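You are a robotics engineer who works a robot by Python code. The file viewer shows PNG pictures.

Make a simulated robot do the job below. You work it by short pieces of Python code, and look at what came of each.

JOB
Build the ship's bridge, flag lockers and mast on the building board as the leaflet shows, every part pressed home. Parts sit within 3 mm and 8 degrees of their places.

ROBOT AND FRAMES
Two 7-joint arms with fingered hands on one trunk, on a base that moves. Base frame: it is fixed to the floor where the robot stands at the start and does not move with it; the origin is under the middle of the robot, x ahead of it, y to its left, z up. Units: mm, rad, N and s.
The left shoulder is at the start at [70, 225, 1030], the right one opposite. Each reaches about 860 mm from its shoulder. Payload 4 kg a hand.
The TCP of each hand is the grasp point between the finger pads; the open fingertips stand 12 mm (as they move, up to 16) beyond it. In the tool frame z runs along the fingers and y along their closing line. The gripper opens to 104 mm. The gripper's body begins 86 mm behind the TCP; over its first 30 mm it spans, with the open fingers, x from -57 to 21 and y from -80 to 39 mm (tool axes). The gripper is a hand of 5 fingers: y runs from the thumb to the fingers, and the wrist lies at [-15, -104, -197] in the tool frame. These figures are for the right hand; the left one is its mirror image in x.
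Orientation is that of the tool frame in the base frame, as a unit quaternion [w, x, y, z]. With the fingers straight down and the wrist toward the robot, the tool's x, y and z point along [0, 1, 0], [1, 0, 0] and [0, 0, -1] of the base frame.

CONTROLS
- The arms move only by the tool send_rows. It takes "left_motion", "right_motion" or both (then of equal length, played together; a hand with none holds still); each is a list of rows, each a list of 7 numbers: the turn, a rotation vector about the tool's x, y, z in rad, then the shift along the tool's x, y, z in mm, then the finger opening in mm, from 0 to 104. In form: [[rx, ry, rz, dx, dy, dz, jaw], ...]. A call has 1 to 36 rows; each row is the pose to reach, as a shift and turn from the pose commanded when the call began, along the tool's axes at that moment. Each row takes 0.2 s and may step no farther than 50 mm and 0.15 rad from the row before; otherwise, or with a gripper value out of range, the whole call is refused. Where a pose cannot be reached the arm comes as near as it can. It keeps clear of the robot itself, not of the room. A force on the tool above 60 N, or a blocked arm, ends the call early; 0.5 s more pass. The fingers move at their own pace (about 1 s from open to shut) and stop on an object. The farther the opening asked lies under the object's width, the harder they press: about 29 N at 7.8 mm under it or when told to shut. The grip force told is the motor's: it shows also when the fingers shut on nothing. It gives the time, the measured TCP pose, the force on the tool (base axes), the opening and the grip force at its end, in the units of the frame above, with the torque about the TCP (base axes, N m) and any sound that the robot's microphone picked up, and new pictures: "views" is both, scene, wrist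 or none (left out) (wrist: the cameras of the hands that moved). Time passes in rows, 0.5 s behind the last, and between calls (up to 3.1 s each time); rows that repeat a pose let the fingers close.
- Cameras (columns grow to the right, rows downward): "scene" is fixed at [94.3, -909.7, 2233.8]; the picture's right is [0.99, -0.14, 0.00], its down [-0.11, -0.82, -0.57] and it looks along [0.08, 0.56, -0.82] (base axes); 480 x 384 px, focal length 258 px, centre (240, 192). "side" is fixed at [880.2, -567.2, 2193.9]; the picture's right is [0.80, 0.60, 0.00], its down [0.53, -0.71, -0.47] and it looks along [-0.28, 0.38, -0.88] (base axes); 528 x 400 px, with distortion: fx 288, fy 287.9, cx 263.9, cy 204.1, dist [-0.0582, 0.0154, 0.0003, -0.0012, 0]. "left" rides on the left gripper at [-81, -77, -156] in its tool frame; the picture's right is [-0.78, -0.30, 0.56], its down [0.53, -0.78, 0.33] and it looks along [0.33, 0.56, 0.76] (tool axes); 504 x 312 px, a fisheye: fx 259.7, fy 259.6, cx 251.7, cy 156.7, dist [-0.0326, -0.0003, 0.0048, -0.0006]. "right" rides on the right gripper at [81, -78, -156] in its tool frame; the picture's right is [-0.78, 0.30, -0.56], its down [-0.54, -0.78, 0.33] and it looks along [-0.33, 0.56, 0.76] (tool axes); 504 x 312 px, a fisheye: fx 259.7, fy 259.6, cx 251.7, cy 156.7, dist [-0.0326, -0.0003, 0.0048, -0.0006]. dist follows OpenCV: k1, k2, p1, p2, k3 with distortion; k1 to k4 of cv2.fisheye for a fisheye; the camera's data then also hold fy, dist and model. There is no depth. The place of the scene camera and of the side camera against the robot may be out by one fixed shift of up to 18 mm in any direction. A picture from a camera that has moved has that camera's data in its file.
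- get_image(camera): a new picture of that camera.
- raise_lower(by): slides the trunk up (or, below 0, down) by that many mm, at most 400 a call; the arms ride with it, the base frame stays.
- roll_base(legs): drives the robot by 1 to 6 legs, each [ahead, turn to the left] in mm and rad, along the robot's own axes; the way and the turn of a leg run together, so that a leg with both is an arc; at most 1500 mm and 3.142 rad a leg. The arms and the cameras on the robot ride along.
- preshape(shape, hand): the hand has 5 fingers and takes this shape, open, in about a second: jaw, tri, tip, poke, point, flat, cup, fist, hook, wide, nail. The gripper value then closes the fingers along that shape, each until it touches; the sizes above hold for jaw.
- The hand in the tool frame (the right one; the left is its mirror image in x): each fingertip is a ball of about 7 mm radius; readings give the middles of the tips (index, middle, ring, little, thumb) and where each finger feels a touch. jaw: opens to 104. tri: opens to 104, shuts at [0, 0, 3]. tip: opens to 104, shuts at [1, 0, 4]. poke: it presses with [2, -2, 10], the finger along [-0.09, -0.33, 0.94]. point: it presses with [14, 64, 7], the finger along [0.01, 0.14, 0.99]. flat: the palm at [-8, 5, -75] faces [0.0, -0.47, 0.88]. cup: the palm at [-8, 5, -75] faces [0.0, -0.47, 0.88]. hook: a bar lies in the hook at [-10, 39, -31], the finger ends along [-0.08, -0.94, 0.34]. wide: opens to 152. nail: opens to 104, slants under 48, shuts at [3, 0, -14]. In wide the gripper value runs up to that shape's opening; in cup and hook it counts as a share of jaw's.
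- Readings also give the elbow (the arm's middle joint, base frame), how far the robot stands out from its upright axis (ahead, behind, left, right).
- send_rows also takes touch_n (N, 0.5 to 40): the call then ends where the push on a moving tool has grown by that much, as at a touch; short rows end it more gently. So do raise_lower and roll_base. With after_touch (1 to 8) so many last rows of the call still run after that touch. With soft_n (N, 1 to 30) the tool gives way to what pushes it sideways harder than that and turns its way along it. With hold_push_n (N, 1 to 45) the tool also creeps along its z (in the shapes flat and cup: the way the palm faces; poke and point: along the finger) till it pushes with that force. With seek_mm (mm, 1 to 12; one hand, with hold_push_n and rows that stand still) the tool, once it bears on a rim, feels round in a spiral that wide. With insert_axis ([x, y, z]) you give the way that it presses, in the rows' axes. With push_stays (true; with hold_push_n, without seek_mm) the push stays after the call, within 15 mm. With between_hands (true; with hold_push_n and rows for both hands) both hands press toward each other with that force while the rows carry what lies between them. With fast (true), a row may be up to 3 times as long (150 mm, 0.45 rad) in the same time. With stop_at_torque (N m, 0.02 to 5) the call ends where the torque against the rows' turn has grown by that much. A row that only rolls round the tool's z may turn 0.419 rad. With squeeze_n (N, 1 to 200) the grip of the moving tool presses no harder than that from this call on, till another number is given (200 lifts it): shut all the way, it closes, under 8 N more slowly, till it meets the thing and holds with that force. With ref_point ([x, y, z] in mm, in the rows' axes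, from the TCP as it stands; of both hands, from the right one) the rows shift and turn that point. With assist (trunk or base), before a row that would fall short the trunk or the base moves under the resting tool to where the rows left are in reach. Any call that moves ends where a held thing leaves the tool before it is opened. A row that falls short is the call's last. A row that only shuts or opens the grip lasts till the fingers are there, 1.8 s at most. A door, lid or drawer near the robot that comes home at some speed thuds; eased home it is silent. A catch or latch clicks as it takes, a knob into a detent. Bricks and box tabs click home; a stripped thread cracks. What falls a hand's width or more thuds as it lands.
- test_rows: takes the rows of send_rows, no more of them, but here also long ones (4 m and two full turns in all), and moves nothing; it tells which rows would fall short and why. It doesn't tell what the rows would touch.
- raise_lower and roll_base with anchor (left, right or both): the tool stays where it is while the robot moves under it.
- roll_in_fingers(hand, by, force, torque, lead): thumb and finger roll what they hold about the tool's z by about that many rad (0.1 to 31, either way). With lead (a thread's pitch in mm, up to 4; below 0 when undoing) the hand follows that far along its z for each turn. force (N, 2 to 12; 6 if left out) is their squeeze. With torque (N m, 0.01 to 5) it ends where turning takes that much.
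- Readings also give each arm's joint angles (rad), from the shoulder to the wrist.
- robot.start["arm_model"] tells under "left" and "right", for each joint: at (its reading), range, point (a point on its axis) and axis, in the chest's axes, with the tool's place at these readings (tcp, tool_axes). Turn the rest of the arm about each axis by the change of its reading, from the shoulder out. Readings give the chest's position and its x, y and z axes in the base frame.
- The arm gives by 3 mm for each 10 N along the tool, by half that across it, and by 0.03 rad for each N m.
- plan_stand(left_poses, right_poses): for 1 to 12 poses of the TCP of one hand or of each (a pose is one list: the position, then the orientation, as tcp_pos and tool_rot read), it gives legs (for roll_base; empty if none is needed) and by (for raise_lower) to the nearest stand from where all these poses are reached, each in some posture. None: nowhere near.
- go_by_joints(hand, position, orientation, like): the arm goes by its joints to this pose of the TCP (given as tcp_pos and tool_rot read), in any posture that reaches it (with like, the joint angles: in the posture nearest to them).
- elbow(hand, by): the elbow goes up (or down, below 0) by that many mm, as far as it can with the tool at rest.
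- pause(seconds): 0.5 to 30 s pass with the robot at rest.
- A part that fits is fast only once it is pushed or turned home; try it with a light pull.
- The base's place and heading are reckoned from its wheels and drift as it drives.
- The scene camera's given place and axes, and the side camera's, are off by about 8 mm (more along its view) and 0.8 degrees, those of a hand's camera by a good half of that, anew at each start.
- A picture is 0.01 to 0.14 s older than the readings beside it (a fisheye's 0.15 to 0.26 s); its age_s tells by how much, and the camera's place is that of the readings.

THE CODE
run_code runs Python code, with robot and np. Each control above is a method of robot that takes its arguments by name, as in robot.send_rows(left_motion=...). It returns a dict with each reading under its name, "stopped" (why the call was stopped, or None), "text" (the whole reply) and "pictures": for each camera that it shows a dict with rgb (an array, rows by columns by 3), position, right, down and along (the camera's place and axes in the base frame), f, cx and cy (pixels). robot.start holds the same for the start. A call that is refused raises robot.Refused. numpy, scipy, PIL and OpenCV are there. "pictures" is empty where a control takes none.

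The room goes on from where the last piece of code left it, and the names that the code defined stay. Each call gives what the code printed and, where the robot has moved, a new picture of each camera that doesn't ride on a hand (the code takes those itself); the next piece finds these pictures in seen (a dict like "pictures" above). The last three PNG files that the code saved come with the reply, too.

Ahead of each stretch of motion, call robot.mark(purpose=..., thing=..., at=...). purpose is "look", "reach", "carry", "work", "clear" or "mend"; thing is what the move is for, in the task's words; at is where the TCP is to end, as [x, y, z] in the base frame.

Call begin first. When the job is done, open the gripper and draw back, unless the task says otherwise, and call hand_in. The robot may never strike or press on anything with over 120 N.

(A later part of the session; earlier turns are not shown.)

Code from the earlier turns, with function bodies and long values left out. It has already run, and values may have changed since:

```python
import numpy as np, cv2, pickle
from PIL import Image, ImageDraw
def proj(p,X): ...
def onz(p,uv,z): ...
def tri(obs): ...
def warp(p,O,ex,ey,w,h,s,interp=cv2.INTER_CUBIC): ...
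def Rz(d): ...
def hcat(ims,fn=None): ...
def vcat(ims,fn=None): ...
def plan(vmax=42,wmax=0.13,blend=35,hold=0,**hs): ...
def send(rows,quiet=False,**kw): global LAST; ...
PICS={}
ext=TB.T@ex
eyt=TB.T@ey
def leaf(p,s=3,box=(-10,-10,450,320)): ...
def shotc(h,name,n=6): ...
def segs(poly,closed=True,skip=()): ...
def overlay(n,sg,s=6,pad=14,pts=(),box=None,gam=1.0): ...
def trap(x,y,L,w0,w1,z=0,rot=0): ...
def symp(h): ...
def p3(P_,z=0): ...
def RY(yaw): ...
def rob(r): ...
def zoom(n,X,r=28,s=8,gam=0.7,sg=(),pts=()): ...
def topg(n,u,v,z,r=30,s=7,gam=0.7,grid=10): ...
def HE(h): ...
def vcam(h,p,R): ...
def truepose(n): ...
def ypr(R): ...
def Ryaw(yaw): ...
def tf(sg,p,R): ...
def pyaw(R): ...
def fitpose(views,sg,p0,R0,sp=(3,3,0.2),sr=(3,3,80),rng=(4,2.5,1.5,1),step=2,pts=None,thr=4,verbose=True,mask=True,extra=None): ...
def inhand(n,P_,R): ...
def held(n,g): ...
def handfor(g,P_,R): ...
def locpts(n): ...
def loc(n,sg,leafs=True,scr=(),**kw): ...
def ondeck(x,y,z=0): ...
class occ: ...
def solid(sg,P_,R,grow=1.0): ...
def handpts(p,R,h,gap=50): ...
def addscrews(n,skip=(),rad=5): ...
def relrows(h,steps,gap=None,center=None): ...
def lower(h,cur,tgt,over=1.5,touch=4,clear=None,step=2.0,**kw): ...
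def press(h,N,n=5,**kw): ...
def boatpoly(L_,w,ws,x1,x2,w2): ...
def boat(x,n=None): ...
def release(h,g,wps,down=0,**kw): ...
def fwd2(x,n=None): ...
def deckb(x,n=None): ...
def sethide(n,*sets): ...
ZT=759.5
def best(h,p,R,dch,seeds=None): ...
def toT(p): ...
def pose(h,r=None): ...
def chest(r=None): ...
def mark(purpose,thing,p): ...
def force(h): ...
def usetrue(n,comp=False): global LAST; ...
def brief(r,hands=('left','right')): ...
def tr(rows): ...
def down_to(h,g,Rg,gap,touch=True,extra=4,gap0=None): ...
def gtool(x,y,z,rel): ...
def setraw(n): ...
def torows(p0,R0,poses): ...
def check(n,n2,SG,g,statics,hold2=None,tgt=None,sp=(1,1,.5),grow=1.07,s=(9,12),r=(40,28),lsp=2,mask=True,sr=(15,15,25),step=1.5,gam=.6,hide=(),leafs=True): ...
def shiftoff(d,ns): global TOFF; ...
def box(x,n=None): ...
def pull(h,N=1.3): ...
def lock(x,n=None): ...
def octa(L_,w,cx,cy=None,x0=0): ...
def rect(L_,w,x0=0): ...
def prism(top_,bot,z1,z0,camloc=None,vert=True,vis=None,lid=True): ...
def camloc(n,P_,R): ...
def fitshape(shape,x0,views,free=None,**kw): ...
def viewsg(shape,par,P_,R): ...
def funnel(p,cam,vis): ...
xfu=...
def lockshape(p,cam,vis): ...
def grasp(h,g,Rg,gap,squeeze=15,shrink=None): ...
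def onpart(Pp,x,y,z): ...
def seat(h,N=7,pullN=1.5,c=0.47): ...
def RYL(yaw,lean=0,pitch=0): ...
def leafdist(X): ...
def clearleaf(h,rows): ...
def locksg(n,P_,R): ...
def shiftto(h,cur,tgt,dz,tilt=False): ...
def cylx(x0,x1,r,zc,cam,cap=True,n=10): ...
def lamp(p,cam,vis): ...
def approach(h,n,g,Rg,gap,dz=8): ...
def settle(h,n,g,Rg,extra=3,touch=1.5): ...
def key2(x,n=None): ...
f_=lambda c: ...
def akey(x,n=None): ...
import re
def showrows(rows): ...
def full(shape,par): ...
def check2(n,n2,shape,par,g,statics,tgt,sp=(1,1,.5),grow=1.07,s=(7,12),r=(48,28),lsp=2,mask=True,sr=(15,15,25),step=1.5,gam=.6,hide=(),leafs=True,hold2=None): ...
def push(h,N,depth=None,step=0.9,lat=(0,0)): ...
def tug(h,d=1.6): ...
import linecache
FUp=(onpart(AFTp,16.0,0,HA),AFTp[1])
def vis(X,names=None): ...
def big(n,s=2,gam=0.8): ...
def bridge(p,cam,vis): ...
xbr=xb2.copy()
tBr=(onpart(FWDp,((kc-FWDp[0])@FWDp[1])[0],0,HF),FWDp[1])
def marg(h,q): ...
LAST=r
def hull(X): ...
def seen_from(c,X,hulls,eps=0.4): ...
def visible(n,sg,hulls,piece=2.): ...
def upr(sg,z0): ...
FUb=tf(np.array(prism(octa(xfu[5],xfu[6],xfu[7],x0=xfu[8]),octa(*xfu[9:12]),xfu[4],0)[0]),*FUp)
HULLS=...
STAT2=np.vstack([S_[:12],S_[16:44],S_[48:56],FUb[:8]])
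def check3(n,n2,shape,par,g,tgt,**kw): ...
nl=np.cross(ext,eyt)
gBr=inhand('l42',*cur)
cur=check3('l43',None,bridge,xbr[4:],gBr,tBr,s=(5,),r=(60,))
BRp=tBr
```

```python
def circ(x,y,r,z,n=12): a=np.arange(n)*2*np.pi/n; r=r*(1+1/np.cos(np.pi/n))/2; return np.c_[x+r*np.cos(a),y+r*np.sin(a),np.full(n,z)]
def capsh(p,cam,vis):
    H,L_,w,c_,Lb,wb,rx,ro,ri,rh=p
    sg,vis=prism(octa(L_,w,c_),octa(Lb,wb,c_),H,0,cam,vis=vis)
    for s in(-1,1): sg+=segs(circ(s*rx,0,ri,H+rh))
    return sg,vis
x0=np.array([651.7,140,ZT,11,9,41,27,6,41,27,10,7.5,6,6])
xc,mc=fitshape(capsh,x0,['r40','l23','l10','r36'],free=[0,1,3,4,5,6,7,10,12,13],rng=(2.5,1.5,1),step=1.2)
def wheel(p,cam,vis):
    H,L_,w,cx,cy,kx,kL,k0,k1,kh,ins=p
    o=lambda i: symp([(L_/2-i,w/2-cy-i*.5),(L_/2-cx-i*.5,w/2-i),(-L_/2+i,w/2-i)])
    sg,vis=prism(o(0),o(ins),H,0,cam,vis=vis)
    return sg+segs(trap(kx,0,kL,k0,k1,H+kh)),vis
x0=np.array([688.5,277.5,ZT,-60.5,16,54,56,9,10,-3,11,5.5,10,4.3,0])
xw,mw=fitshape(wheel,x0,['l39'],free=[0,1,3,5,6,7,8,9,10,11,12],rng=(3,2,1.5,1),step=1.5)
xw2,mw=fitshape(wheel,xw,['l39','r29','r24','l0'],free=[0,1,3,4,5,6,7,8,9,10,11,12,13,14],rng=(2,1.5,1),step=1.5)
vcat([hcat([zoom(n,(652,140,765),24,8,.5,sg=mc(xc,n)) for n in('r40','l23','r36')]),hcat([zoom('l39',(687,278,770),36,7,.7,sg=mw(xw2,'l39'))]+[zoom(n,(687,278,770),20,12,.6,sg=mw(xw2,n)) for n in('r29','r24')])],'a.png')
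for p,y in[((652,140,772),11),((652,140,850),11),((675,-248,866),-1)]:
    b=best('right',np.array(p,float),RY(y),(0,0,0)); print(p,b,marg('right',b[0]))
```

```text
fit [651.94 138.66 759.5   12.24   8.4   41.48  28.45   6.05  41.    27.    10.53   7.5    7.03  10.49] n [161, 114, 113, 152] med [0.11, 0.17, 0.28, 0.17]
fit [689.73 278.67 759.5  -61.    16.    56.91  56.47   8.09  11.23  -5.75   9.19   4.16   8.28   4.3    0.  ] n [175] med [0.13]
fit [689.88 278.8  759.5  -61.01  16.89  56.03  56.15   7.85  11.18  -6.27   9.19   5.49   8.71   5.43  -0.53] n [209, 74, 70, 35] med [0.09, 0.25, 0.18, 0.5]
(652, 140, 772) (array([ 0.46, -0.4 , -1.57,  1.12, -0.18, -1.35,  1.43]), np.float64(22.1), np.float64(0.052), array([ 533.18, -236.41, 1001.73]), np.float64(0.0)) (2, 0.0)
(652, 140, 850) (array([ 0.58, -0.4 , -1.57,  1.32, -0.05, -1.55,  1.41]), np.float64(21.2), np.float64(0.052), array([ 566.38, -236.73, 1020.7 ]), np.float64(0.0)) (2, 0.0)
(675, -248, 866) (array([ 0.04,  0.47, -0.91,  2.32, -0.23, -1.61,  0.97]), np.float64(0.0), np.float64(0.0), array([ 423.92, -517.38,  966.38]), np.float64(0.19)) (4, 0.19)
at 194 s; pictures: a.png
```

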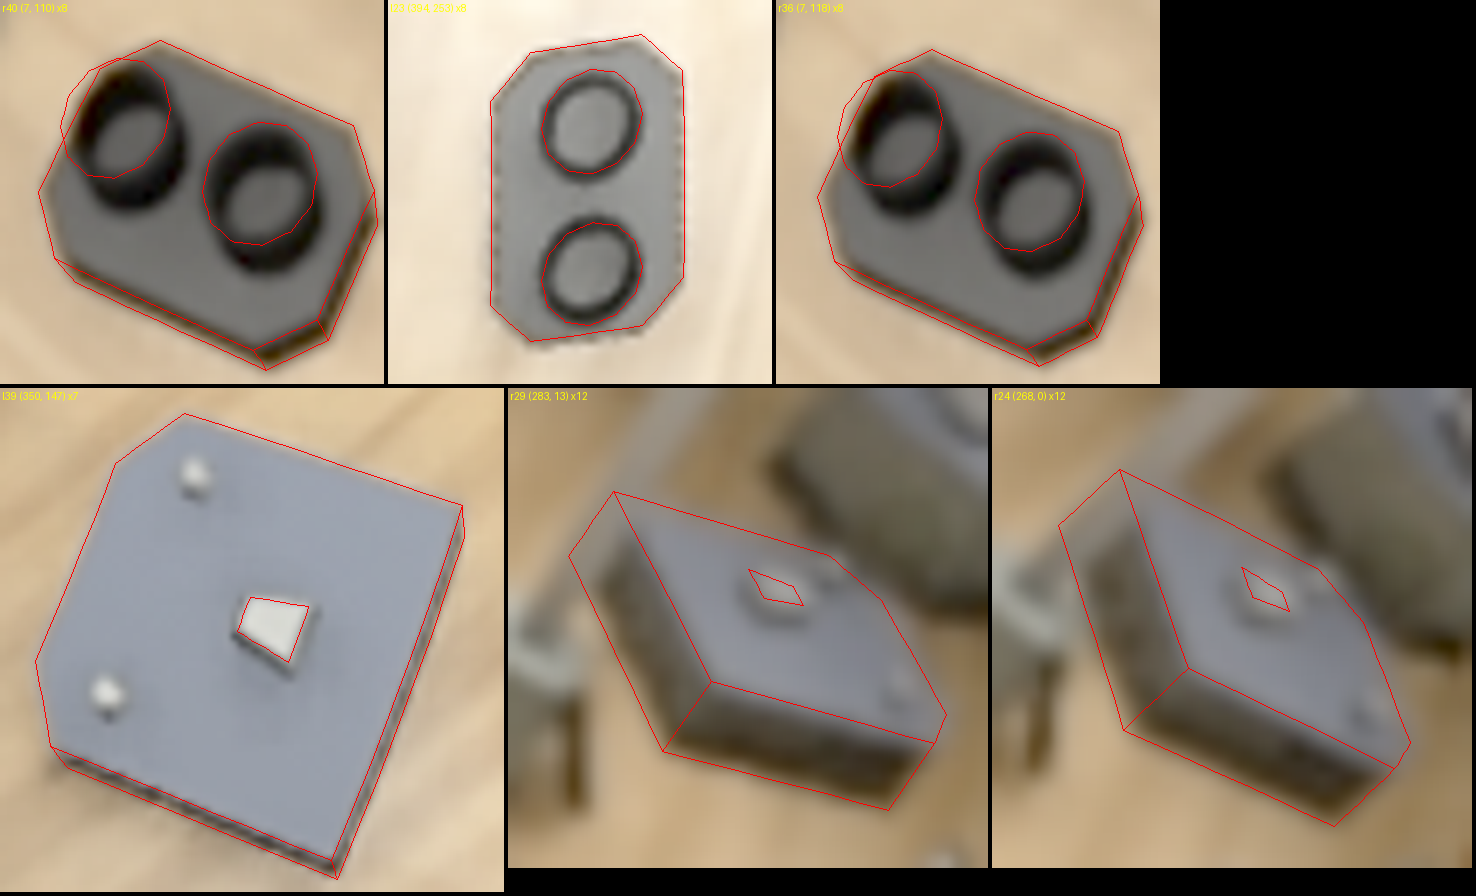

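```python
p=PICS['l39']
print('pin base',onz(p,(1334/3,293/3),768),'corner',onz(p,(1290/3,370/3),768),onz(p,(1420/3,250/3),768))
b=onz(p,(1334/3,293/3),768); print([(z,proj(p,np.r_[b[:2],z])*3) for z in(800,810,820)])
print('mast top',tri([(p,(425+570/8,65+165/8)),(PICS['l39'],(425+570/8,65+165.1/8))]) if 0 else [onz(p,(425+570/8,65+165/8),z) for z in(895,900,905)],'collar',[onz(p,(425+350/8,65+700/8),z) for z in(790,795)])
with occ('l44',solid(full(bridge,xbr[4:]),*tBr,1.07)): loc('l44',visible('l44',STAT2,HULLS),sp=2)
p0,R0=usetrue('l44')
Rc_=RY(-167.8); gc=np.array([651.9,138.7,ZT+12.3])+Rc_@[0,2,0]; hc=gc+[0,0,40]
rows=release('left',58,[(p0+[0,0,55],R0,58),((690,0,925),RY(-80),50),(hc+[8,-25,112],RY(-160),44),(hc+[0,0,70],Rc_,42),(hc,Rc_,42)],hold=2,blend=30)
tr(rows); showrows(rows); print(best('left',gc,Rc_,(0,0,0)))
```

```text
pin base [711.68 152.96 768.  ] corner [703.07 192.5  768.  ] [696.05 107.16 768.  ]
[(800, array([1338.1 ,  246.21])), (810, array([1339.25,  229.92])), (820, array([1340.28,  212.7 ]))]
mast top [array([646.18, 183.82, 895.  ]), array([645.22, 187.72, 900.  ]), array([644.25, 191.63, 905.  ])] collar [array([643.91, 192.23, 790.  ]), array([643.38, 194.37, 795.  ])]
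loc l44 leaf 6 screws 6 edges 510 0.16 shift [ 0.23  0.13 -0.46] [ 1.83  0.24 -0.86] tcp true [677.75 -95.78 846.56] read [677.89 -96.11 845.2 ] [677.51 -96.15 846.9 ]
true l44 [677.75 -95.78 846.56] [-1.36 -0.13 -0.75]
29 rows; every row is in reach
   678    -96    847     -1     -0     -1     58
   678    -96    871     -1     -0     -1     58
   678    -94    901     -3     -0     -1     58
   679    -85    904    -10     -0     -1     57
   680    -75    907    -18     -0     -1     56
   682    -66    909    -26     -0     -1     56
   683    -57    911    -33     -0     -0     55
   684    -47    913    -41     -0     -0     54
   685    -38    916    -49     -0     -0     53
   686    -29    918    -57     -0     -0     52
   688    -19    920    -64     -0     -0     52
   689    -10    923    -72     -0     -0     51
   690     -1    925    -79     -0     -0     50
   687     10    925    -87      0      0     49
   684     21    925    -95      0      0     49
   681     32    925   -102      0      0     48
   678     43    925   -110      0      0     48
   675     54    924   -118      0      0     47
   672     64    924   -126      0      0     47
   669     75    924   -133      0      0     46
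   666     86    924   -141      0      0     45
   663     97    924   -148      0      0     45
   660    108    924   -156      0      0     44
   655    124    906   -163      0      0     43
   650    138    866   -168      0      0     42
   650    138    832   -168      0      0     42
   650    138    812   -168      0      0     42
   650    138    812   -168      0      0     42
   650    138    812   -168      0      0     42
(array([ 0.91,  0.96, -1.64,  1.64, -1.49,  1.4 ,  0.84]), np.float64(0.0), np.float64(0.0), array([ 569.11,  325.34, 1141.01]), np.float64(0.61))
at 194 s; pictures: scene, side
```

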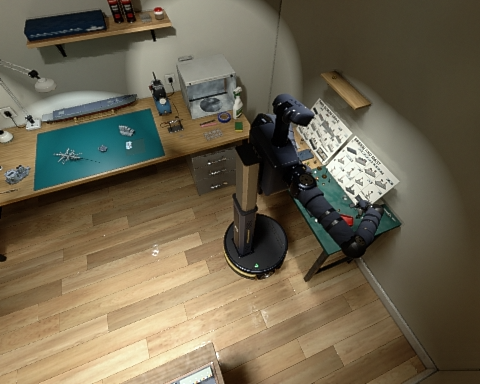

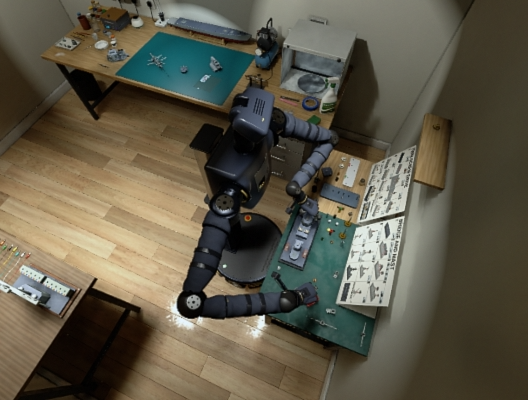

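```python
def toolplane(n,nh,x=0,y0=-90,y1=80,z0=-100,z1=20,s=5,gam=.45):
    hp_,hR_=truepose(nh); O=hp_+hR_@[x,y0,z0]
    a=warp(PICS[n],O,hR_[:,1],hR_[:,2],y1-y0,z1-z0,s); im=Image.fromarray((255*(a/255.)**gam).astype(np.uint8)); d=ImageDraw.Draw(im)
    for y in range(y0,y1,10):
        d.text(((y-y0)*s,2),str(y),fill='yellow')
        for z in range(z0,z1,10): d.point([((y-y0)*s+i,(z-z0)*s+j) for i in(0,1) for j in(0,1)],fill='red')
    for z in range(z0+10,z1,10): d.text((2,(z-z0)*s-5),str(z),fill='yellow')
    return im
print([(n,PICS[n]['position'].round(0),PICS[n]['gap']) for n in('r22','r51','l37','l18','r23')])
hcat([toolplane('r51','l37'),toolplane('r22','l18')],'a.png')
hcat([toolplane('l8','r6',z0=-140),toolplane('l23','r36',z0=-140)],'b.png')
```

```text
[('r22', array([ 694., -604.,  983.]), 54.8), ('r51', array([ 651., -498., 1048.]), 38.7), ('l37', array([ 753., -184.,  979.]), 48.5), ('l18', array([ 596., -346.,  985.]), 35.4), ('r23', array([ 696., -607.,  938.]), 11.9)]
at 194 s; pictures: a.png, b.png
```

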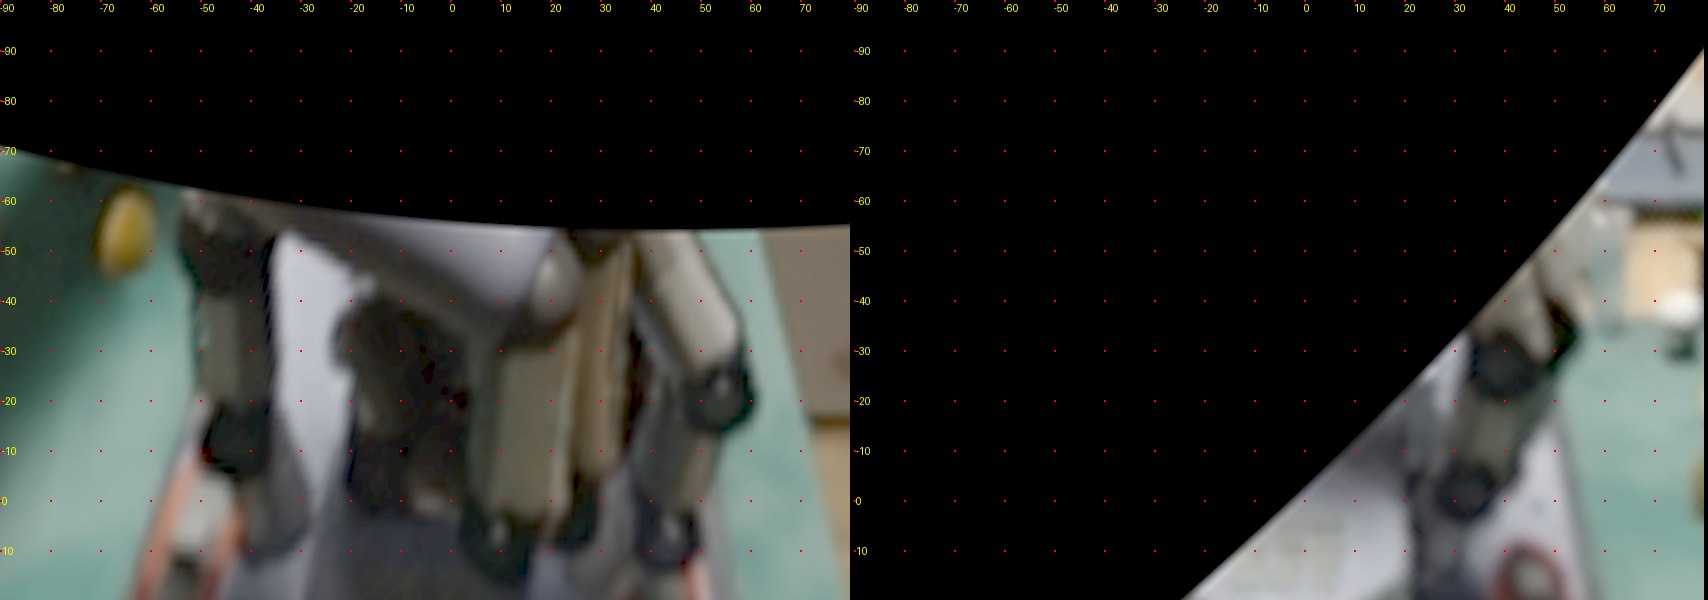

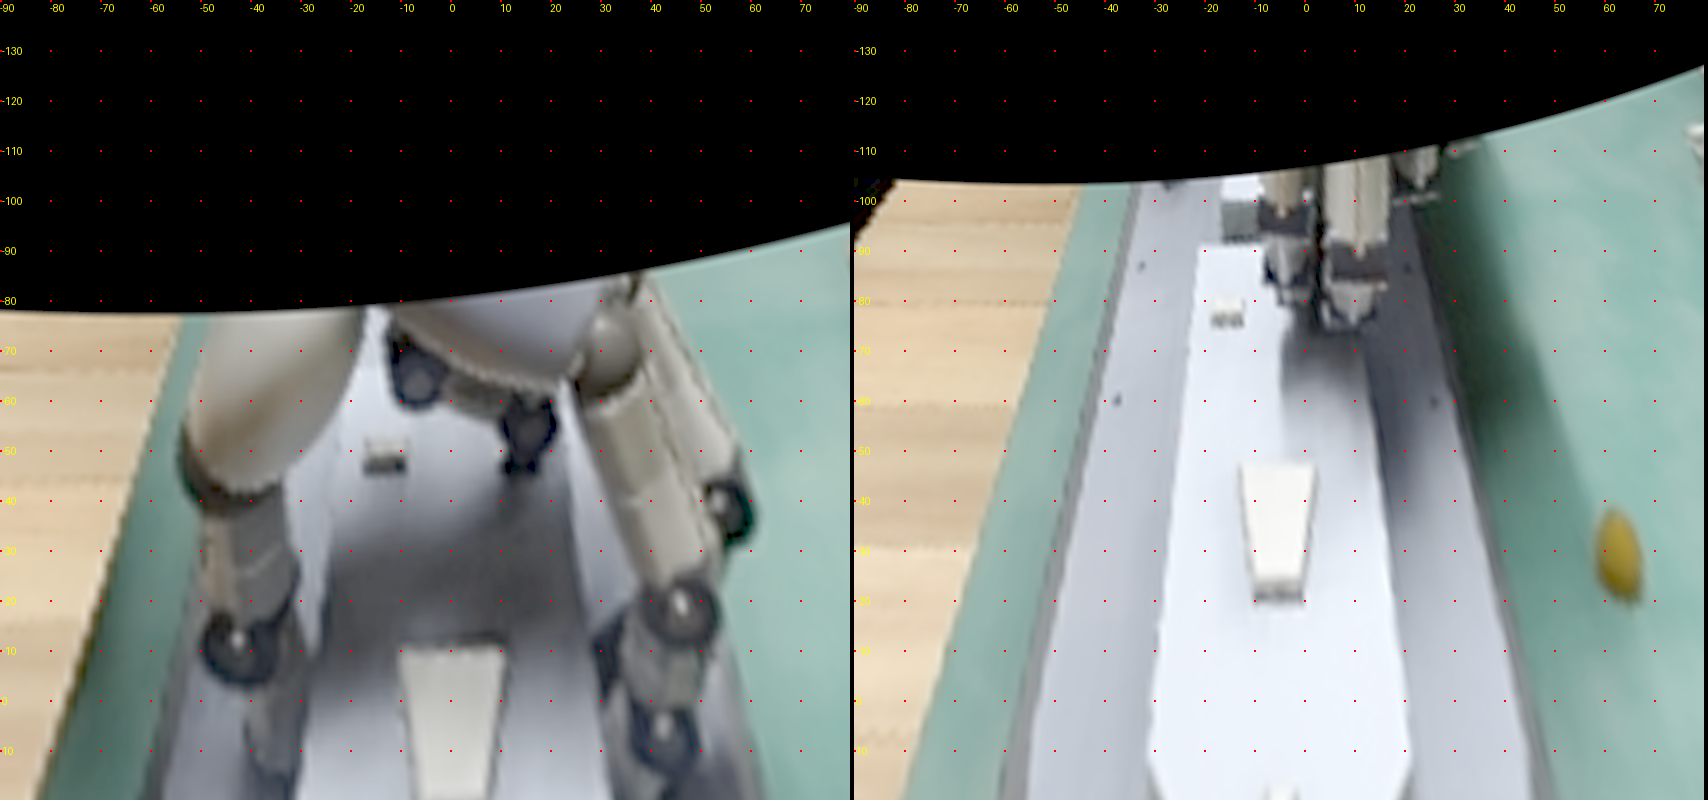

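```python
mark('reach','funnel cap',gc); r=send(rows)
shotc('left','l45'); big('l45',2.5).save('b.png')
SG=viewsg(capsh,xc[4:],xc[:3],Ryaw(xc[3]))
zoom('l45',(652,139,765),40,8,.5,sg=tf(SG('l45'),xc[:3],Ryaw(xc[3]))).save('a.png')
```

```text
t 200.6 stopped  
  left T [649.31 138.9  813.6 ] ypr [-167.87   -0.16   -0.04] F [ 0.16  0.58 -0.4 ] Fm [-0.14  0.15 -0.59] gap 42.0 grip 0.1 q [1.372, 0.953, -2.155, 1.758, 1.887, -1.23, -2.292] 
   touch None
at 201 s; pictures: scene, side, b.png, a.png
```

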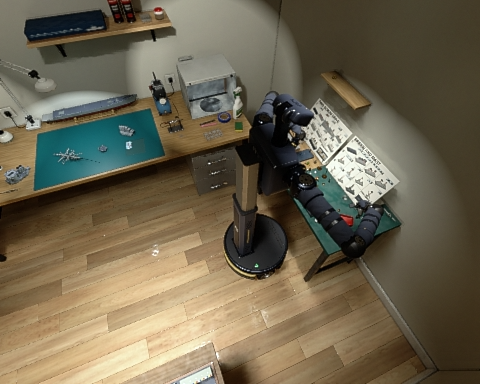

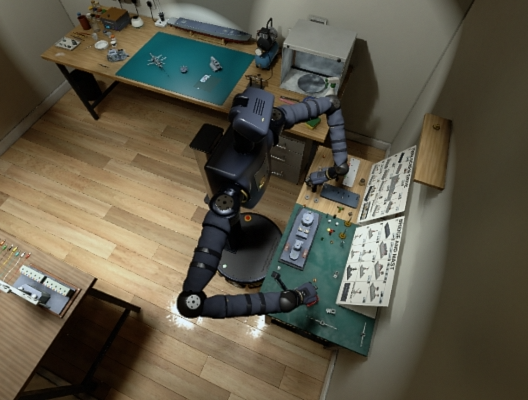

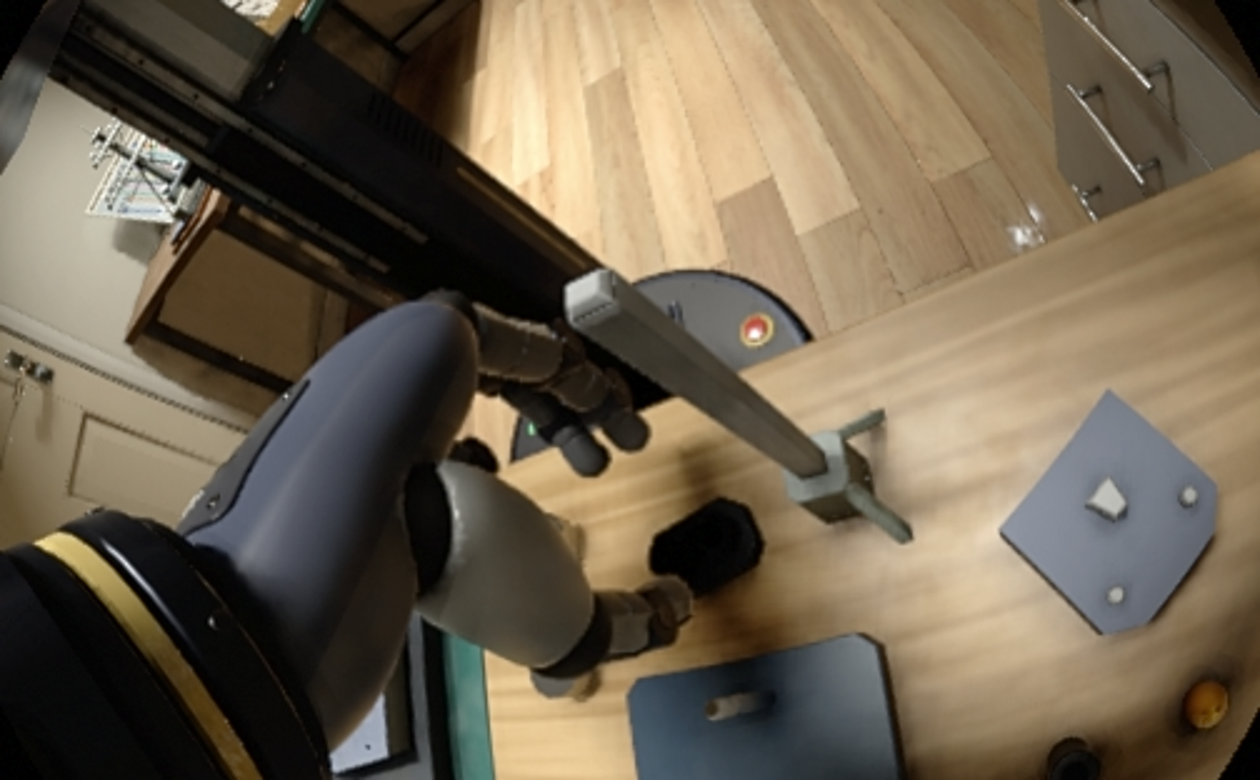

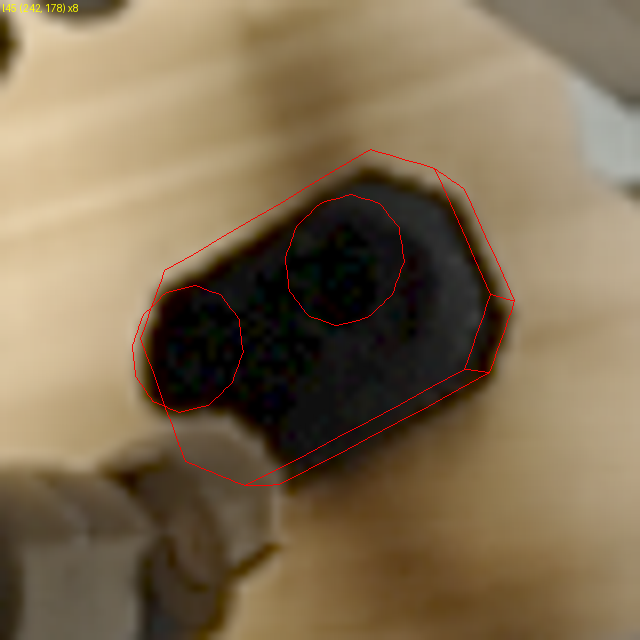

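```python
def cap2(p,cam,vis):
    H,L_,w,c_,Lb,wb=p[:6]
    return prism(octa(L_,w,c_),octa(Lb,wb,c_),H,0,cam,vis=vis,vert=False)
x0=np.r_[xc[:8],xc[5],xc[6]]
with occ('l45',np.array([[240,226],[278,228],[278,252],[240,252]])):
    SG=viewsg(cap2,x0[4:],xc[:3],Ryaw(xc[3]))
    Pc=fitpose('l45',SG,xc[:3],Ryaw(xc[3]),sp=(3,3,.5),sr=(2,2,30),rng=(4,2.5,1.5,1),step=1.2)
hcat([zoom('l45',(652,139,765),32,10,.35,sg=tf(SG('l45'),*Pc)),zoom('l45',(652,139,765),32,10,.3),zoom('l0',(652,139,765),16,20,.4)],'a.png')
hcat([zoom(n,(652,139,765),16,20,.4) for n in('r26','r25','l43')],'b.png')
```

```text
pose [653.44 137.85 759.51] ypr [13.16 -0.01  0.  ] d [ 1.51 -0.81  0.01  0.08 -0.08 15.99] sd [0.16 0.19 0.44 1.98 2.   9.33] [(85, 0.13)]
at 201 s; pictures: a.png, b.png
```

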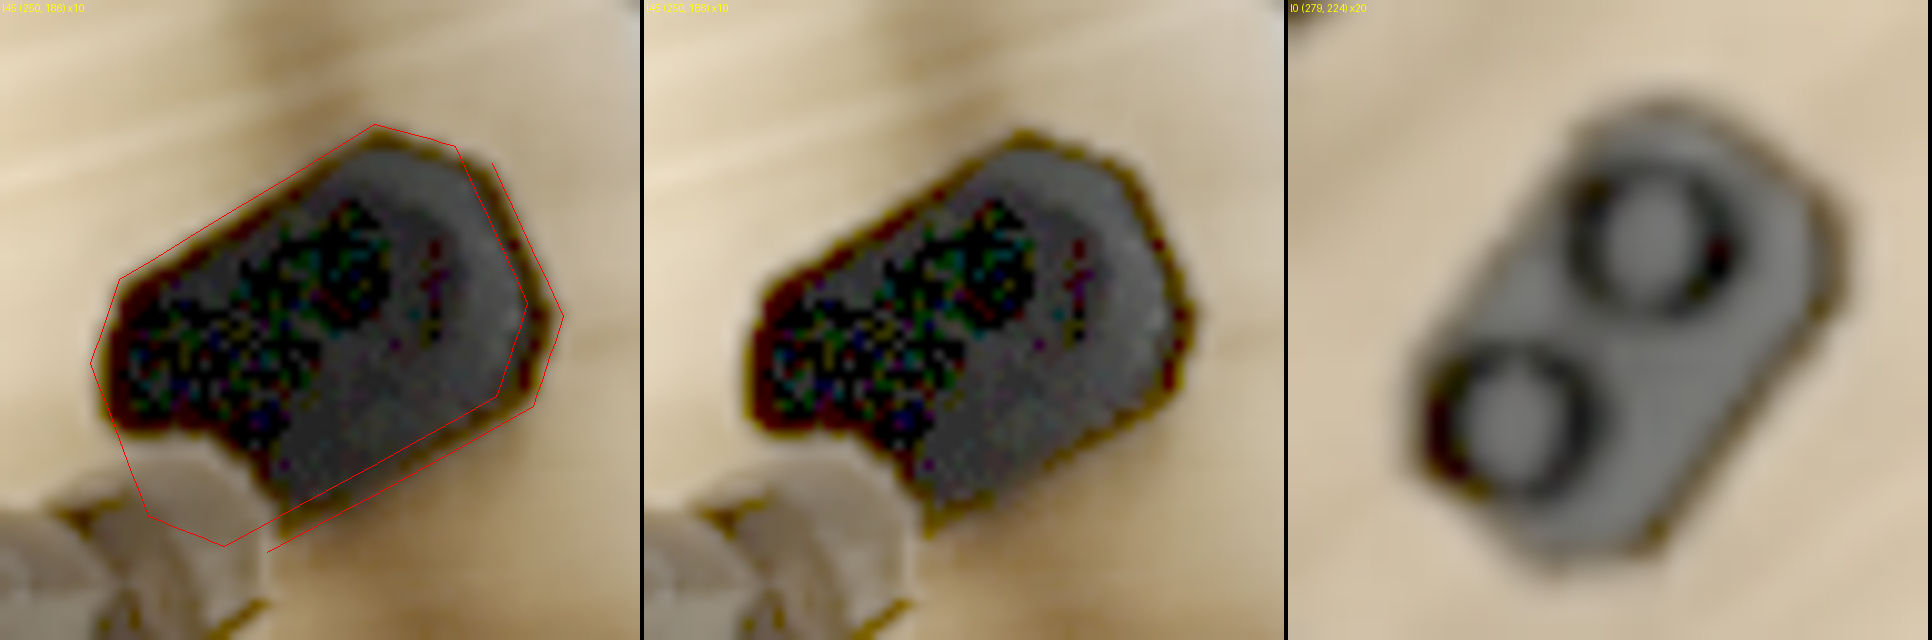

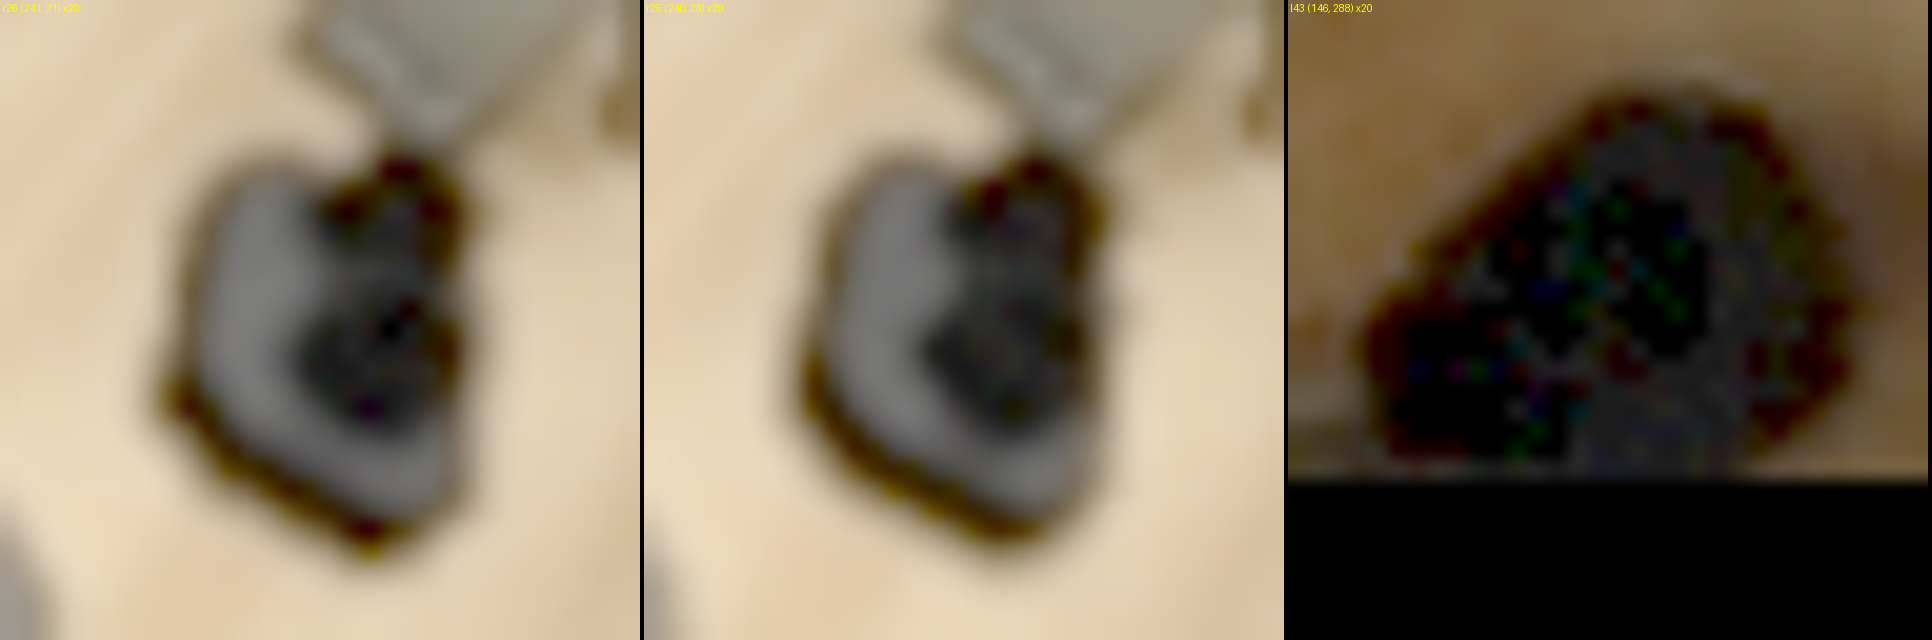

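```python
usetrue('l45')
Rc_=RY(12.8-180); gc=np.r_[Pc[0][:2],ZT+12.3]+Rc_@[0,2,0]
mark('reach','funnel cap',gc)
r=down_to('left',gc,Rc_,40)
shotc('left','l46')
SG=viewsg(cap2,x0[4:],*Pc)
P2=fitpose('l46',SG,*Pc,sp=(3,3,1),sr=(2,2,30),rng=(4,2.5,1.5,1),step=1.2); print(inhand('l46',*P2)[0], LAST['left_fingertips'])
hcat([zoom('l46',(652,139,765),45,8,.4,sg=tf(SG('l46'),*P2)),big('l46',1.8)],'a.png')
```

```text
true l45 [648.9  136.77 812.6 ] [-167.94   -0.18   -0.09]
t 203.3 stopped stopped in row 5 (left hand): the force on the tool changed by as much as was asked; the c 
  left T [651.03 139.88 772.1 ] ypr [-167.21    0.06    0.1 ] F [-1.21  0.12  0.6 ] Fm  gap 40.9 grip 0.0 q [1.274, 0.888, -2.157, 1.635, 1.892, -1.159, -2.346] 
   touch [[-12.7, 27.4, 12.6], None, None, None, None]
pose [652.7  139.29 758.98] ypr [12.73 -0.01 -0.01] d [-0.75  1.43 -0.53 -0.2  -0.07 -7.43] sd [0.28 0.32 0.65 1.99 1.99 9.02] [(76, 0.12)]
[-0.05 -1.7  12.26] [[-10.1, 27.7, 4.2], [8.9, 26.8, 4.2], [25.6, -6.1, -54.3], [35.9, -8.2, -62.0], [-0.4, -28.3, 2.3]]
at 203 s; pictures: scene, side, a.png
```

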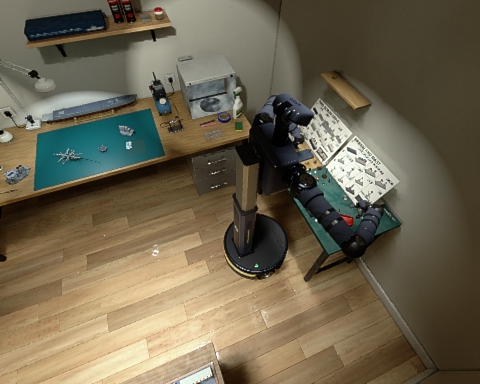

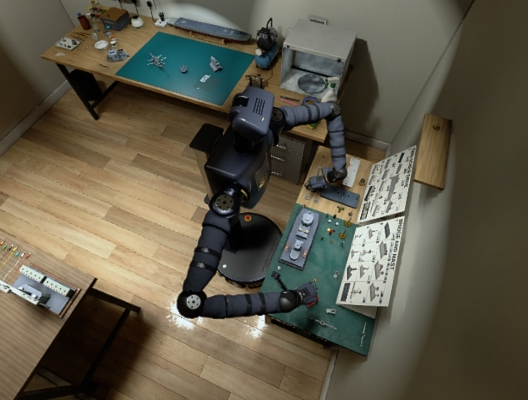

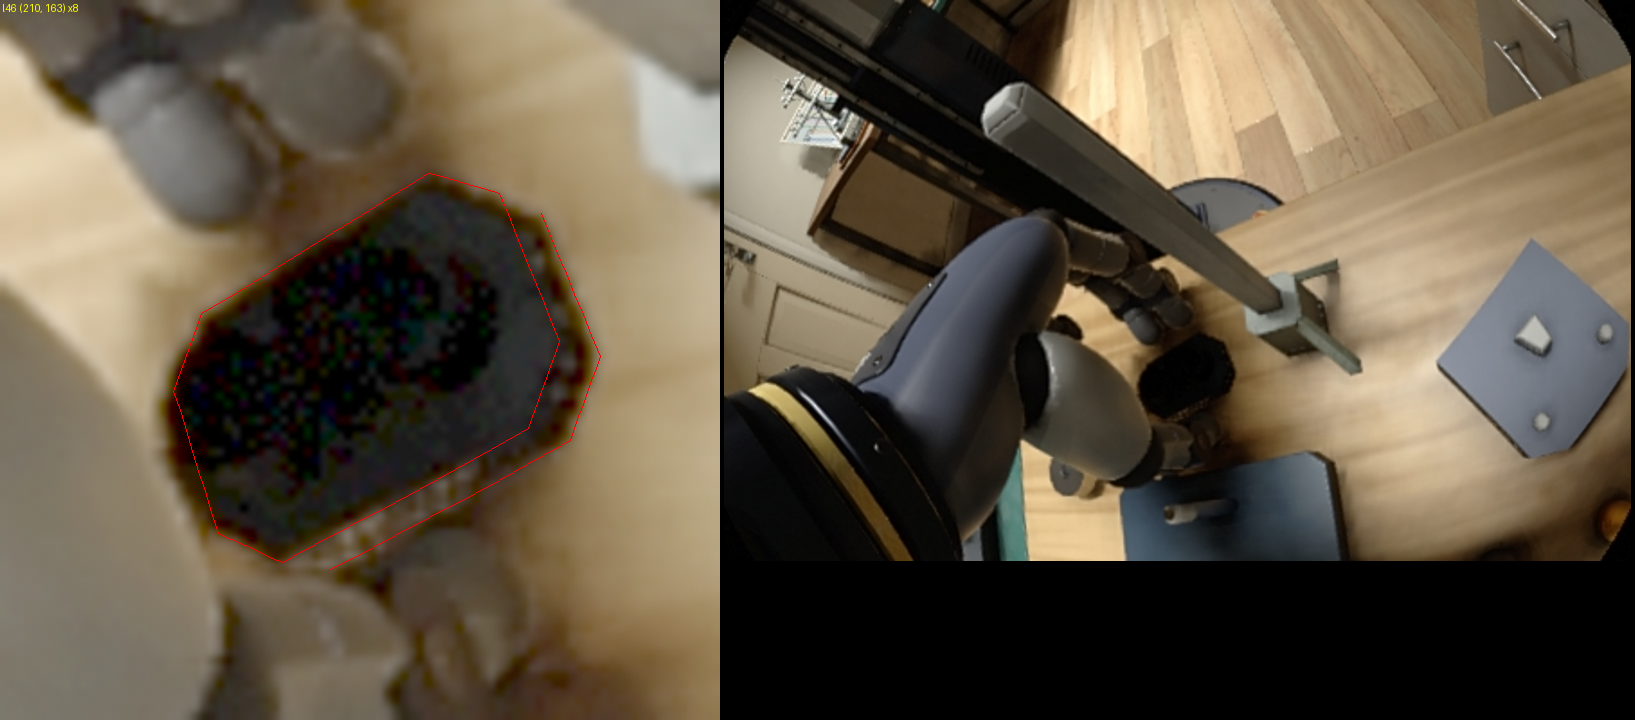

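```python
g0=inhand('l46',*P2)
r=send({'left_motion':[[0,0,0,0,0,0,0.]]*2},squeeze_n=13)
shotc('left','l47')
P3=fitpose('l47',SG,*held('l47',g0),sp=(2,2,.7),sr=(10,10,30),rng=(4,2.5,1.5,1),step=1.2); gC=inhand('l47',*P3); print(gC, LAST['left_fingertips'])
hcat([zoom('l47',(652,139,765),45,8,.4,sg=tf(SG('l47'),*P3)),zoom('l47',(652,139,765),45,8,.4)],'a.png')
# funnel key, from the clear views
def fkey(p,cam,vis):
    kL,kw,kh=p
    return prism(rect(kL,kw),rect(kL+.0,kw+.0),kh,0,cam,vis=vis,vert=False)
k0=onpart(FUp,xfu[8],0,xfu[4]); print(k0)
xk,mk=fitshape(lambda p,c,v:(segs(p3(rect(p[0],p[1]),p[2])),[]),np.r_[k0,-0.77,13.5,6.8,4.3],['l42','l43','l38','r54'],free=[0,1,4,5,6],rng=(1.5,1,1),step=1.2)
hcat([zoom(n,k0,22,10,.7,sg=list(mk(xk,n))+list(FUb[:8])) for n in('l42','l38','r54')],'b.png')
```

```text
t 204.6 stopped  
  left T [651.12 139.86 772.4 ] ypr [-167.21    0.06    0.1 ] F [-0.21  0.37  1.3 ] Fm [-0.12 -0.13  0.9 ] gap 23.4 grip 12.8 q [1.274, 0.888, -2.157, 1.635, 1.892, -1.159, -2.346] 
   touch [[-8.9, 13.2, 4.8], [8.2, 13.6, 4.4], None, None, [-0.1, -15.5, 3.0]]
pose [653.14 139.72 759.58] ypr [11.62  0.16 -0.28] d [  0.4    0.47   0.3   -5.2    1.81 -19.89] sd [ 0.32  0.32  0.62  9.07  9.79 16.21] [(37, 0.13)]
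(array([-0.42, -2.2 , 11.96]), array([[-1.  , -0.02, -0.  ],
       [-0.02,  1.  , -0.  ],
       [ 0.  , -0.  , -1.  ]])) [[-9.4, 18.3, 4.2], [8.4, 18.9, 4.0], [24.6, -6.8, -57.2], [36.7, -7.1, -63.6], [0.1, -20.5, 3.1]]
[ 674.43 -248.07  853.39]
fit [ 674.31 -248.17  853.39   -0.77   14.05    6.99    4.27] n [41, 42, 49] med [0.08, 0.11, 0.2]
at 205 s; pictures: scene, side, a.png, b.png
```

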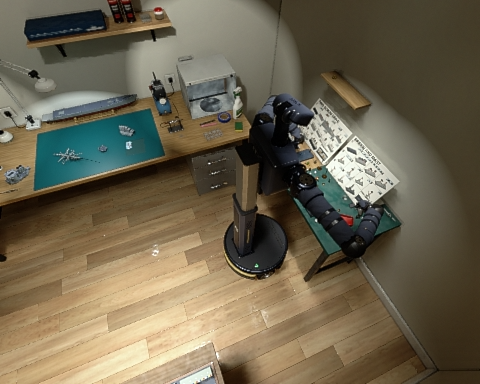

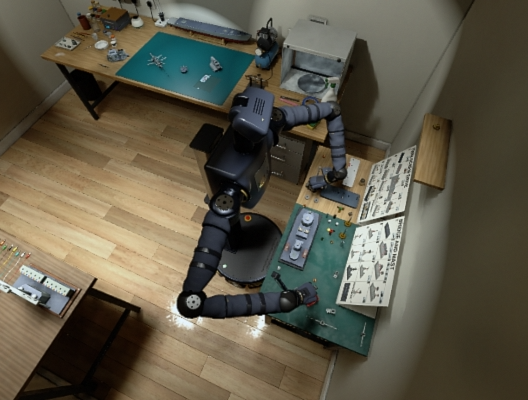

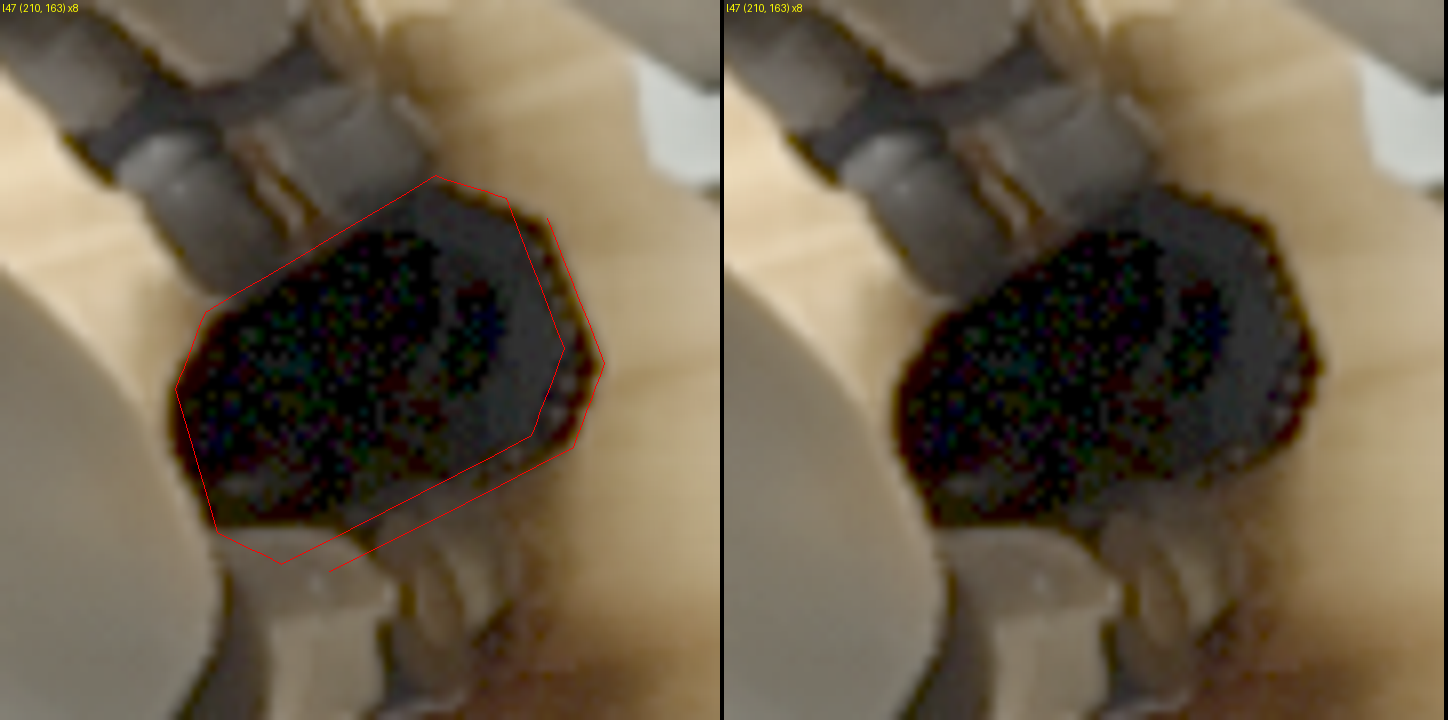

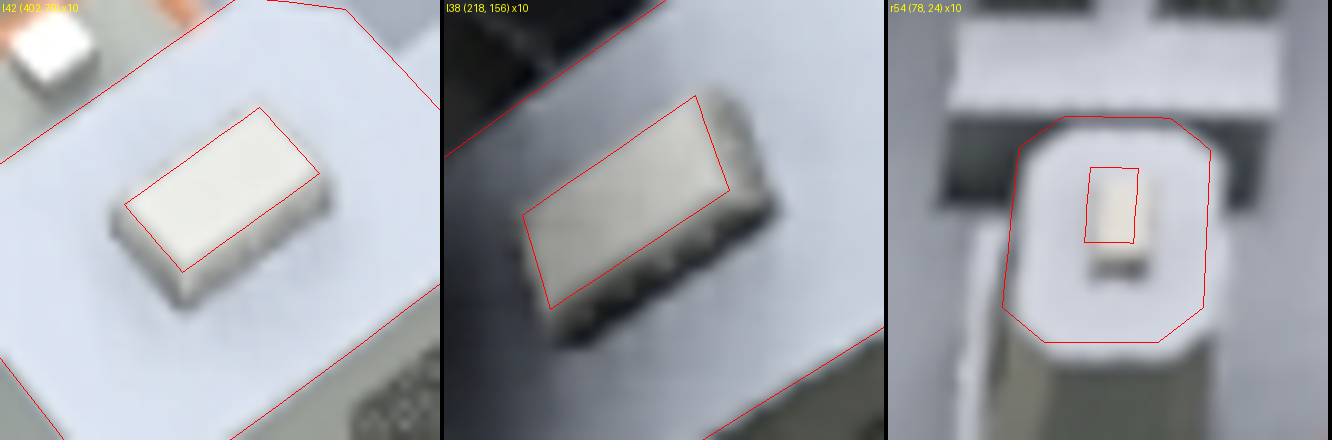

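```python
xcap=x0.copy()
gC=(np.array([-0.25,-2.0,12.1]),inhand('l46',*P2)[1]@Rz(-0.5))
BRb=tf(np.array(prism(octa(*xbr[5:8]),octa(*xbr[9:12]),xbr[4],0)[0]),*BRp)
HULLS.append(hull(BRb)); STAT2=np.vstack([STAT2,BRb[:8]])
tC=(np.array([674.35,-248.1,853.4]),FUp[1])
p0,R0=usetrue('l47'); hp,hR=handfor(gC,tC[0]+[0,0,13],tC[1]); print(hp,ypr(hR))
rows=plan(left=[(p0+[0,-4,62],R0,0),((662,20,900),RY(-172),0),(hp+[0,25,24],hR,0),(hp,hR,0)],hold=2,blend=35)
tr(rows); showrows(rows)
mark('carry','funnel cap',hp); r=send(rows)
shotc('left','l48'); shotc('right','r55')
cur=check3('l48','r55',cap2,xcap[4:],gC,tC,lsp=3,s=(8,12),r=(42,24),gam=.45,sp=(.7,.7,.4),step=1.2,grow=1.15)
```

```text
true l47 [651.07 138.84 771.54] [-167.08    0.09    0.12]
[ 672.33 -248.32  878.5 ] [179.89   0.09   0.11]
15 rows; every row is in reach
   651    137    794   -167      0      0      0
   651    133    829   -167      0      0      0
   654    103    852   -168      0      0      0
   657     68    872   -170      0      0      0
   661     33    893   -171      0      0      0
   663     -5    900   -173      0      0      0
   665    -46    901   -174      0      0      0
   667    -86    901   -176      0      0      0
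   668   -126    902   -177      0      0      0
   670   -167    902   -178      0      0      0
   672   -208    902   -180      0      0      0
   672   -235    891    180      0      0      0
   672   -248    878    180      0      0      0
   672   -248    878    180      0      0      0
   672   -248    878    180      0      0      0
t 207.8 stopped  
  left T [ 675.71 -248.68  880.1 ] ypr [-179.92    0.03    0.41] F [-0.19  0.05  0.2 ] Fm [ 0.47 -0.12 -0.58] gap 15.1 grip 12.7 q [1.293, -0.059, -1.834, 1.297, 2.011, -1.405, -1.866] 
   touch [[-8.9, 8.5, 4.6], [8.8, 7.9, 4.0], None, None, [0.3, -11.9, 2.8]]
loc l48 leaf 0 screws 7 edges 474 0.12 shift [-0.5   0.53  0.23] [ 0.86  3.54 -0.11] tcp true [ 673.91 -247.88  879.53] read [ 675.71 -248.68  880.1 ] [ 674.97 -248.55  879.09]
held [ 1.52  0.42 14.02] [-0.15  0.25  0.19]
pose [ 675.81 -246.28  867.18] ypr [ 0.99 -0.01  0.51] d [-0.06  1.4  -0.24 11.68 -4.46 27.39] sd [ 0.31  0.21  0.37 10.23 13.73 18.24] [(43, 0.25)]
off target 1 [ 1.46  1.82 13.78] [ 0.51 -0.01  1.76]
loc r55 leaf 21 screws 4 edges 140 0.22 shift [-1.53  0.83  1.2 ] [ 1.52 -0.39 -0.88] tcp true [ 763.36 -490.81  964.78] read [ 764.83 -491.65  964.2 ] [ 764.83 -491.78  963.53]
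pose [ 675.64 -246.    867.58] ypr [ 1.82 -0.12  1.19] d [-0.17  0.28  0.39 11.85 -1.69 14.51] sd [ 0.43  0.34  0.7  10.46 14.09 18.  ] [(41, 0.17), (1, 0.42)]
off target 2 [ 1.29  2.1  14.18] [ 1.19 -0.11  2.59]
at 208 s; pictures: scene, side, a.png
```

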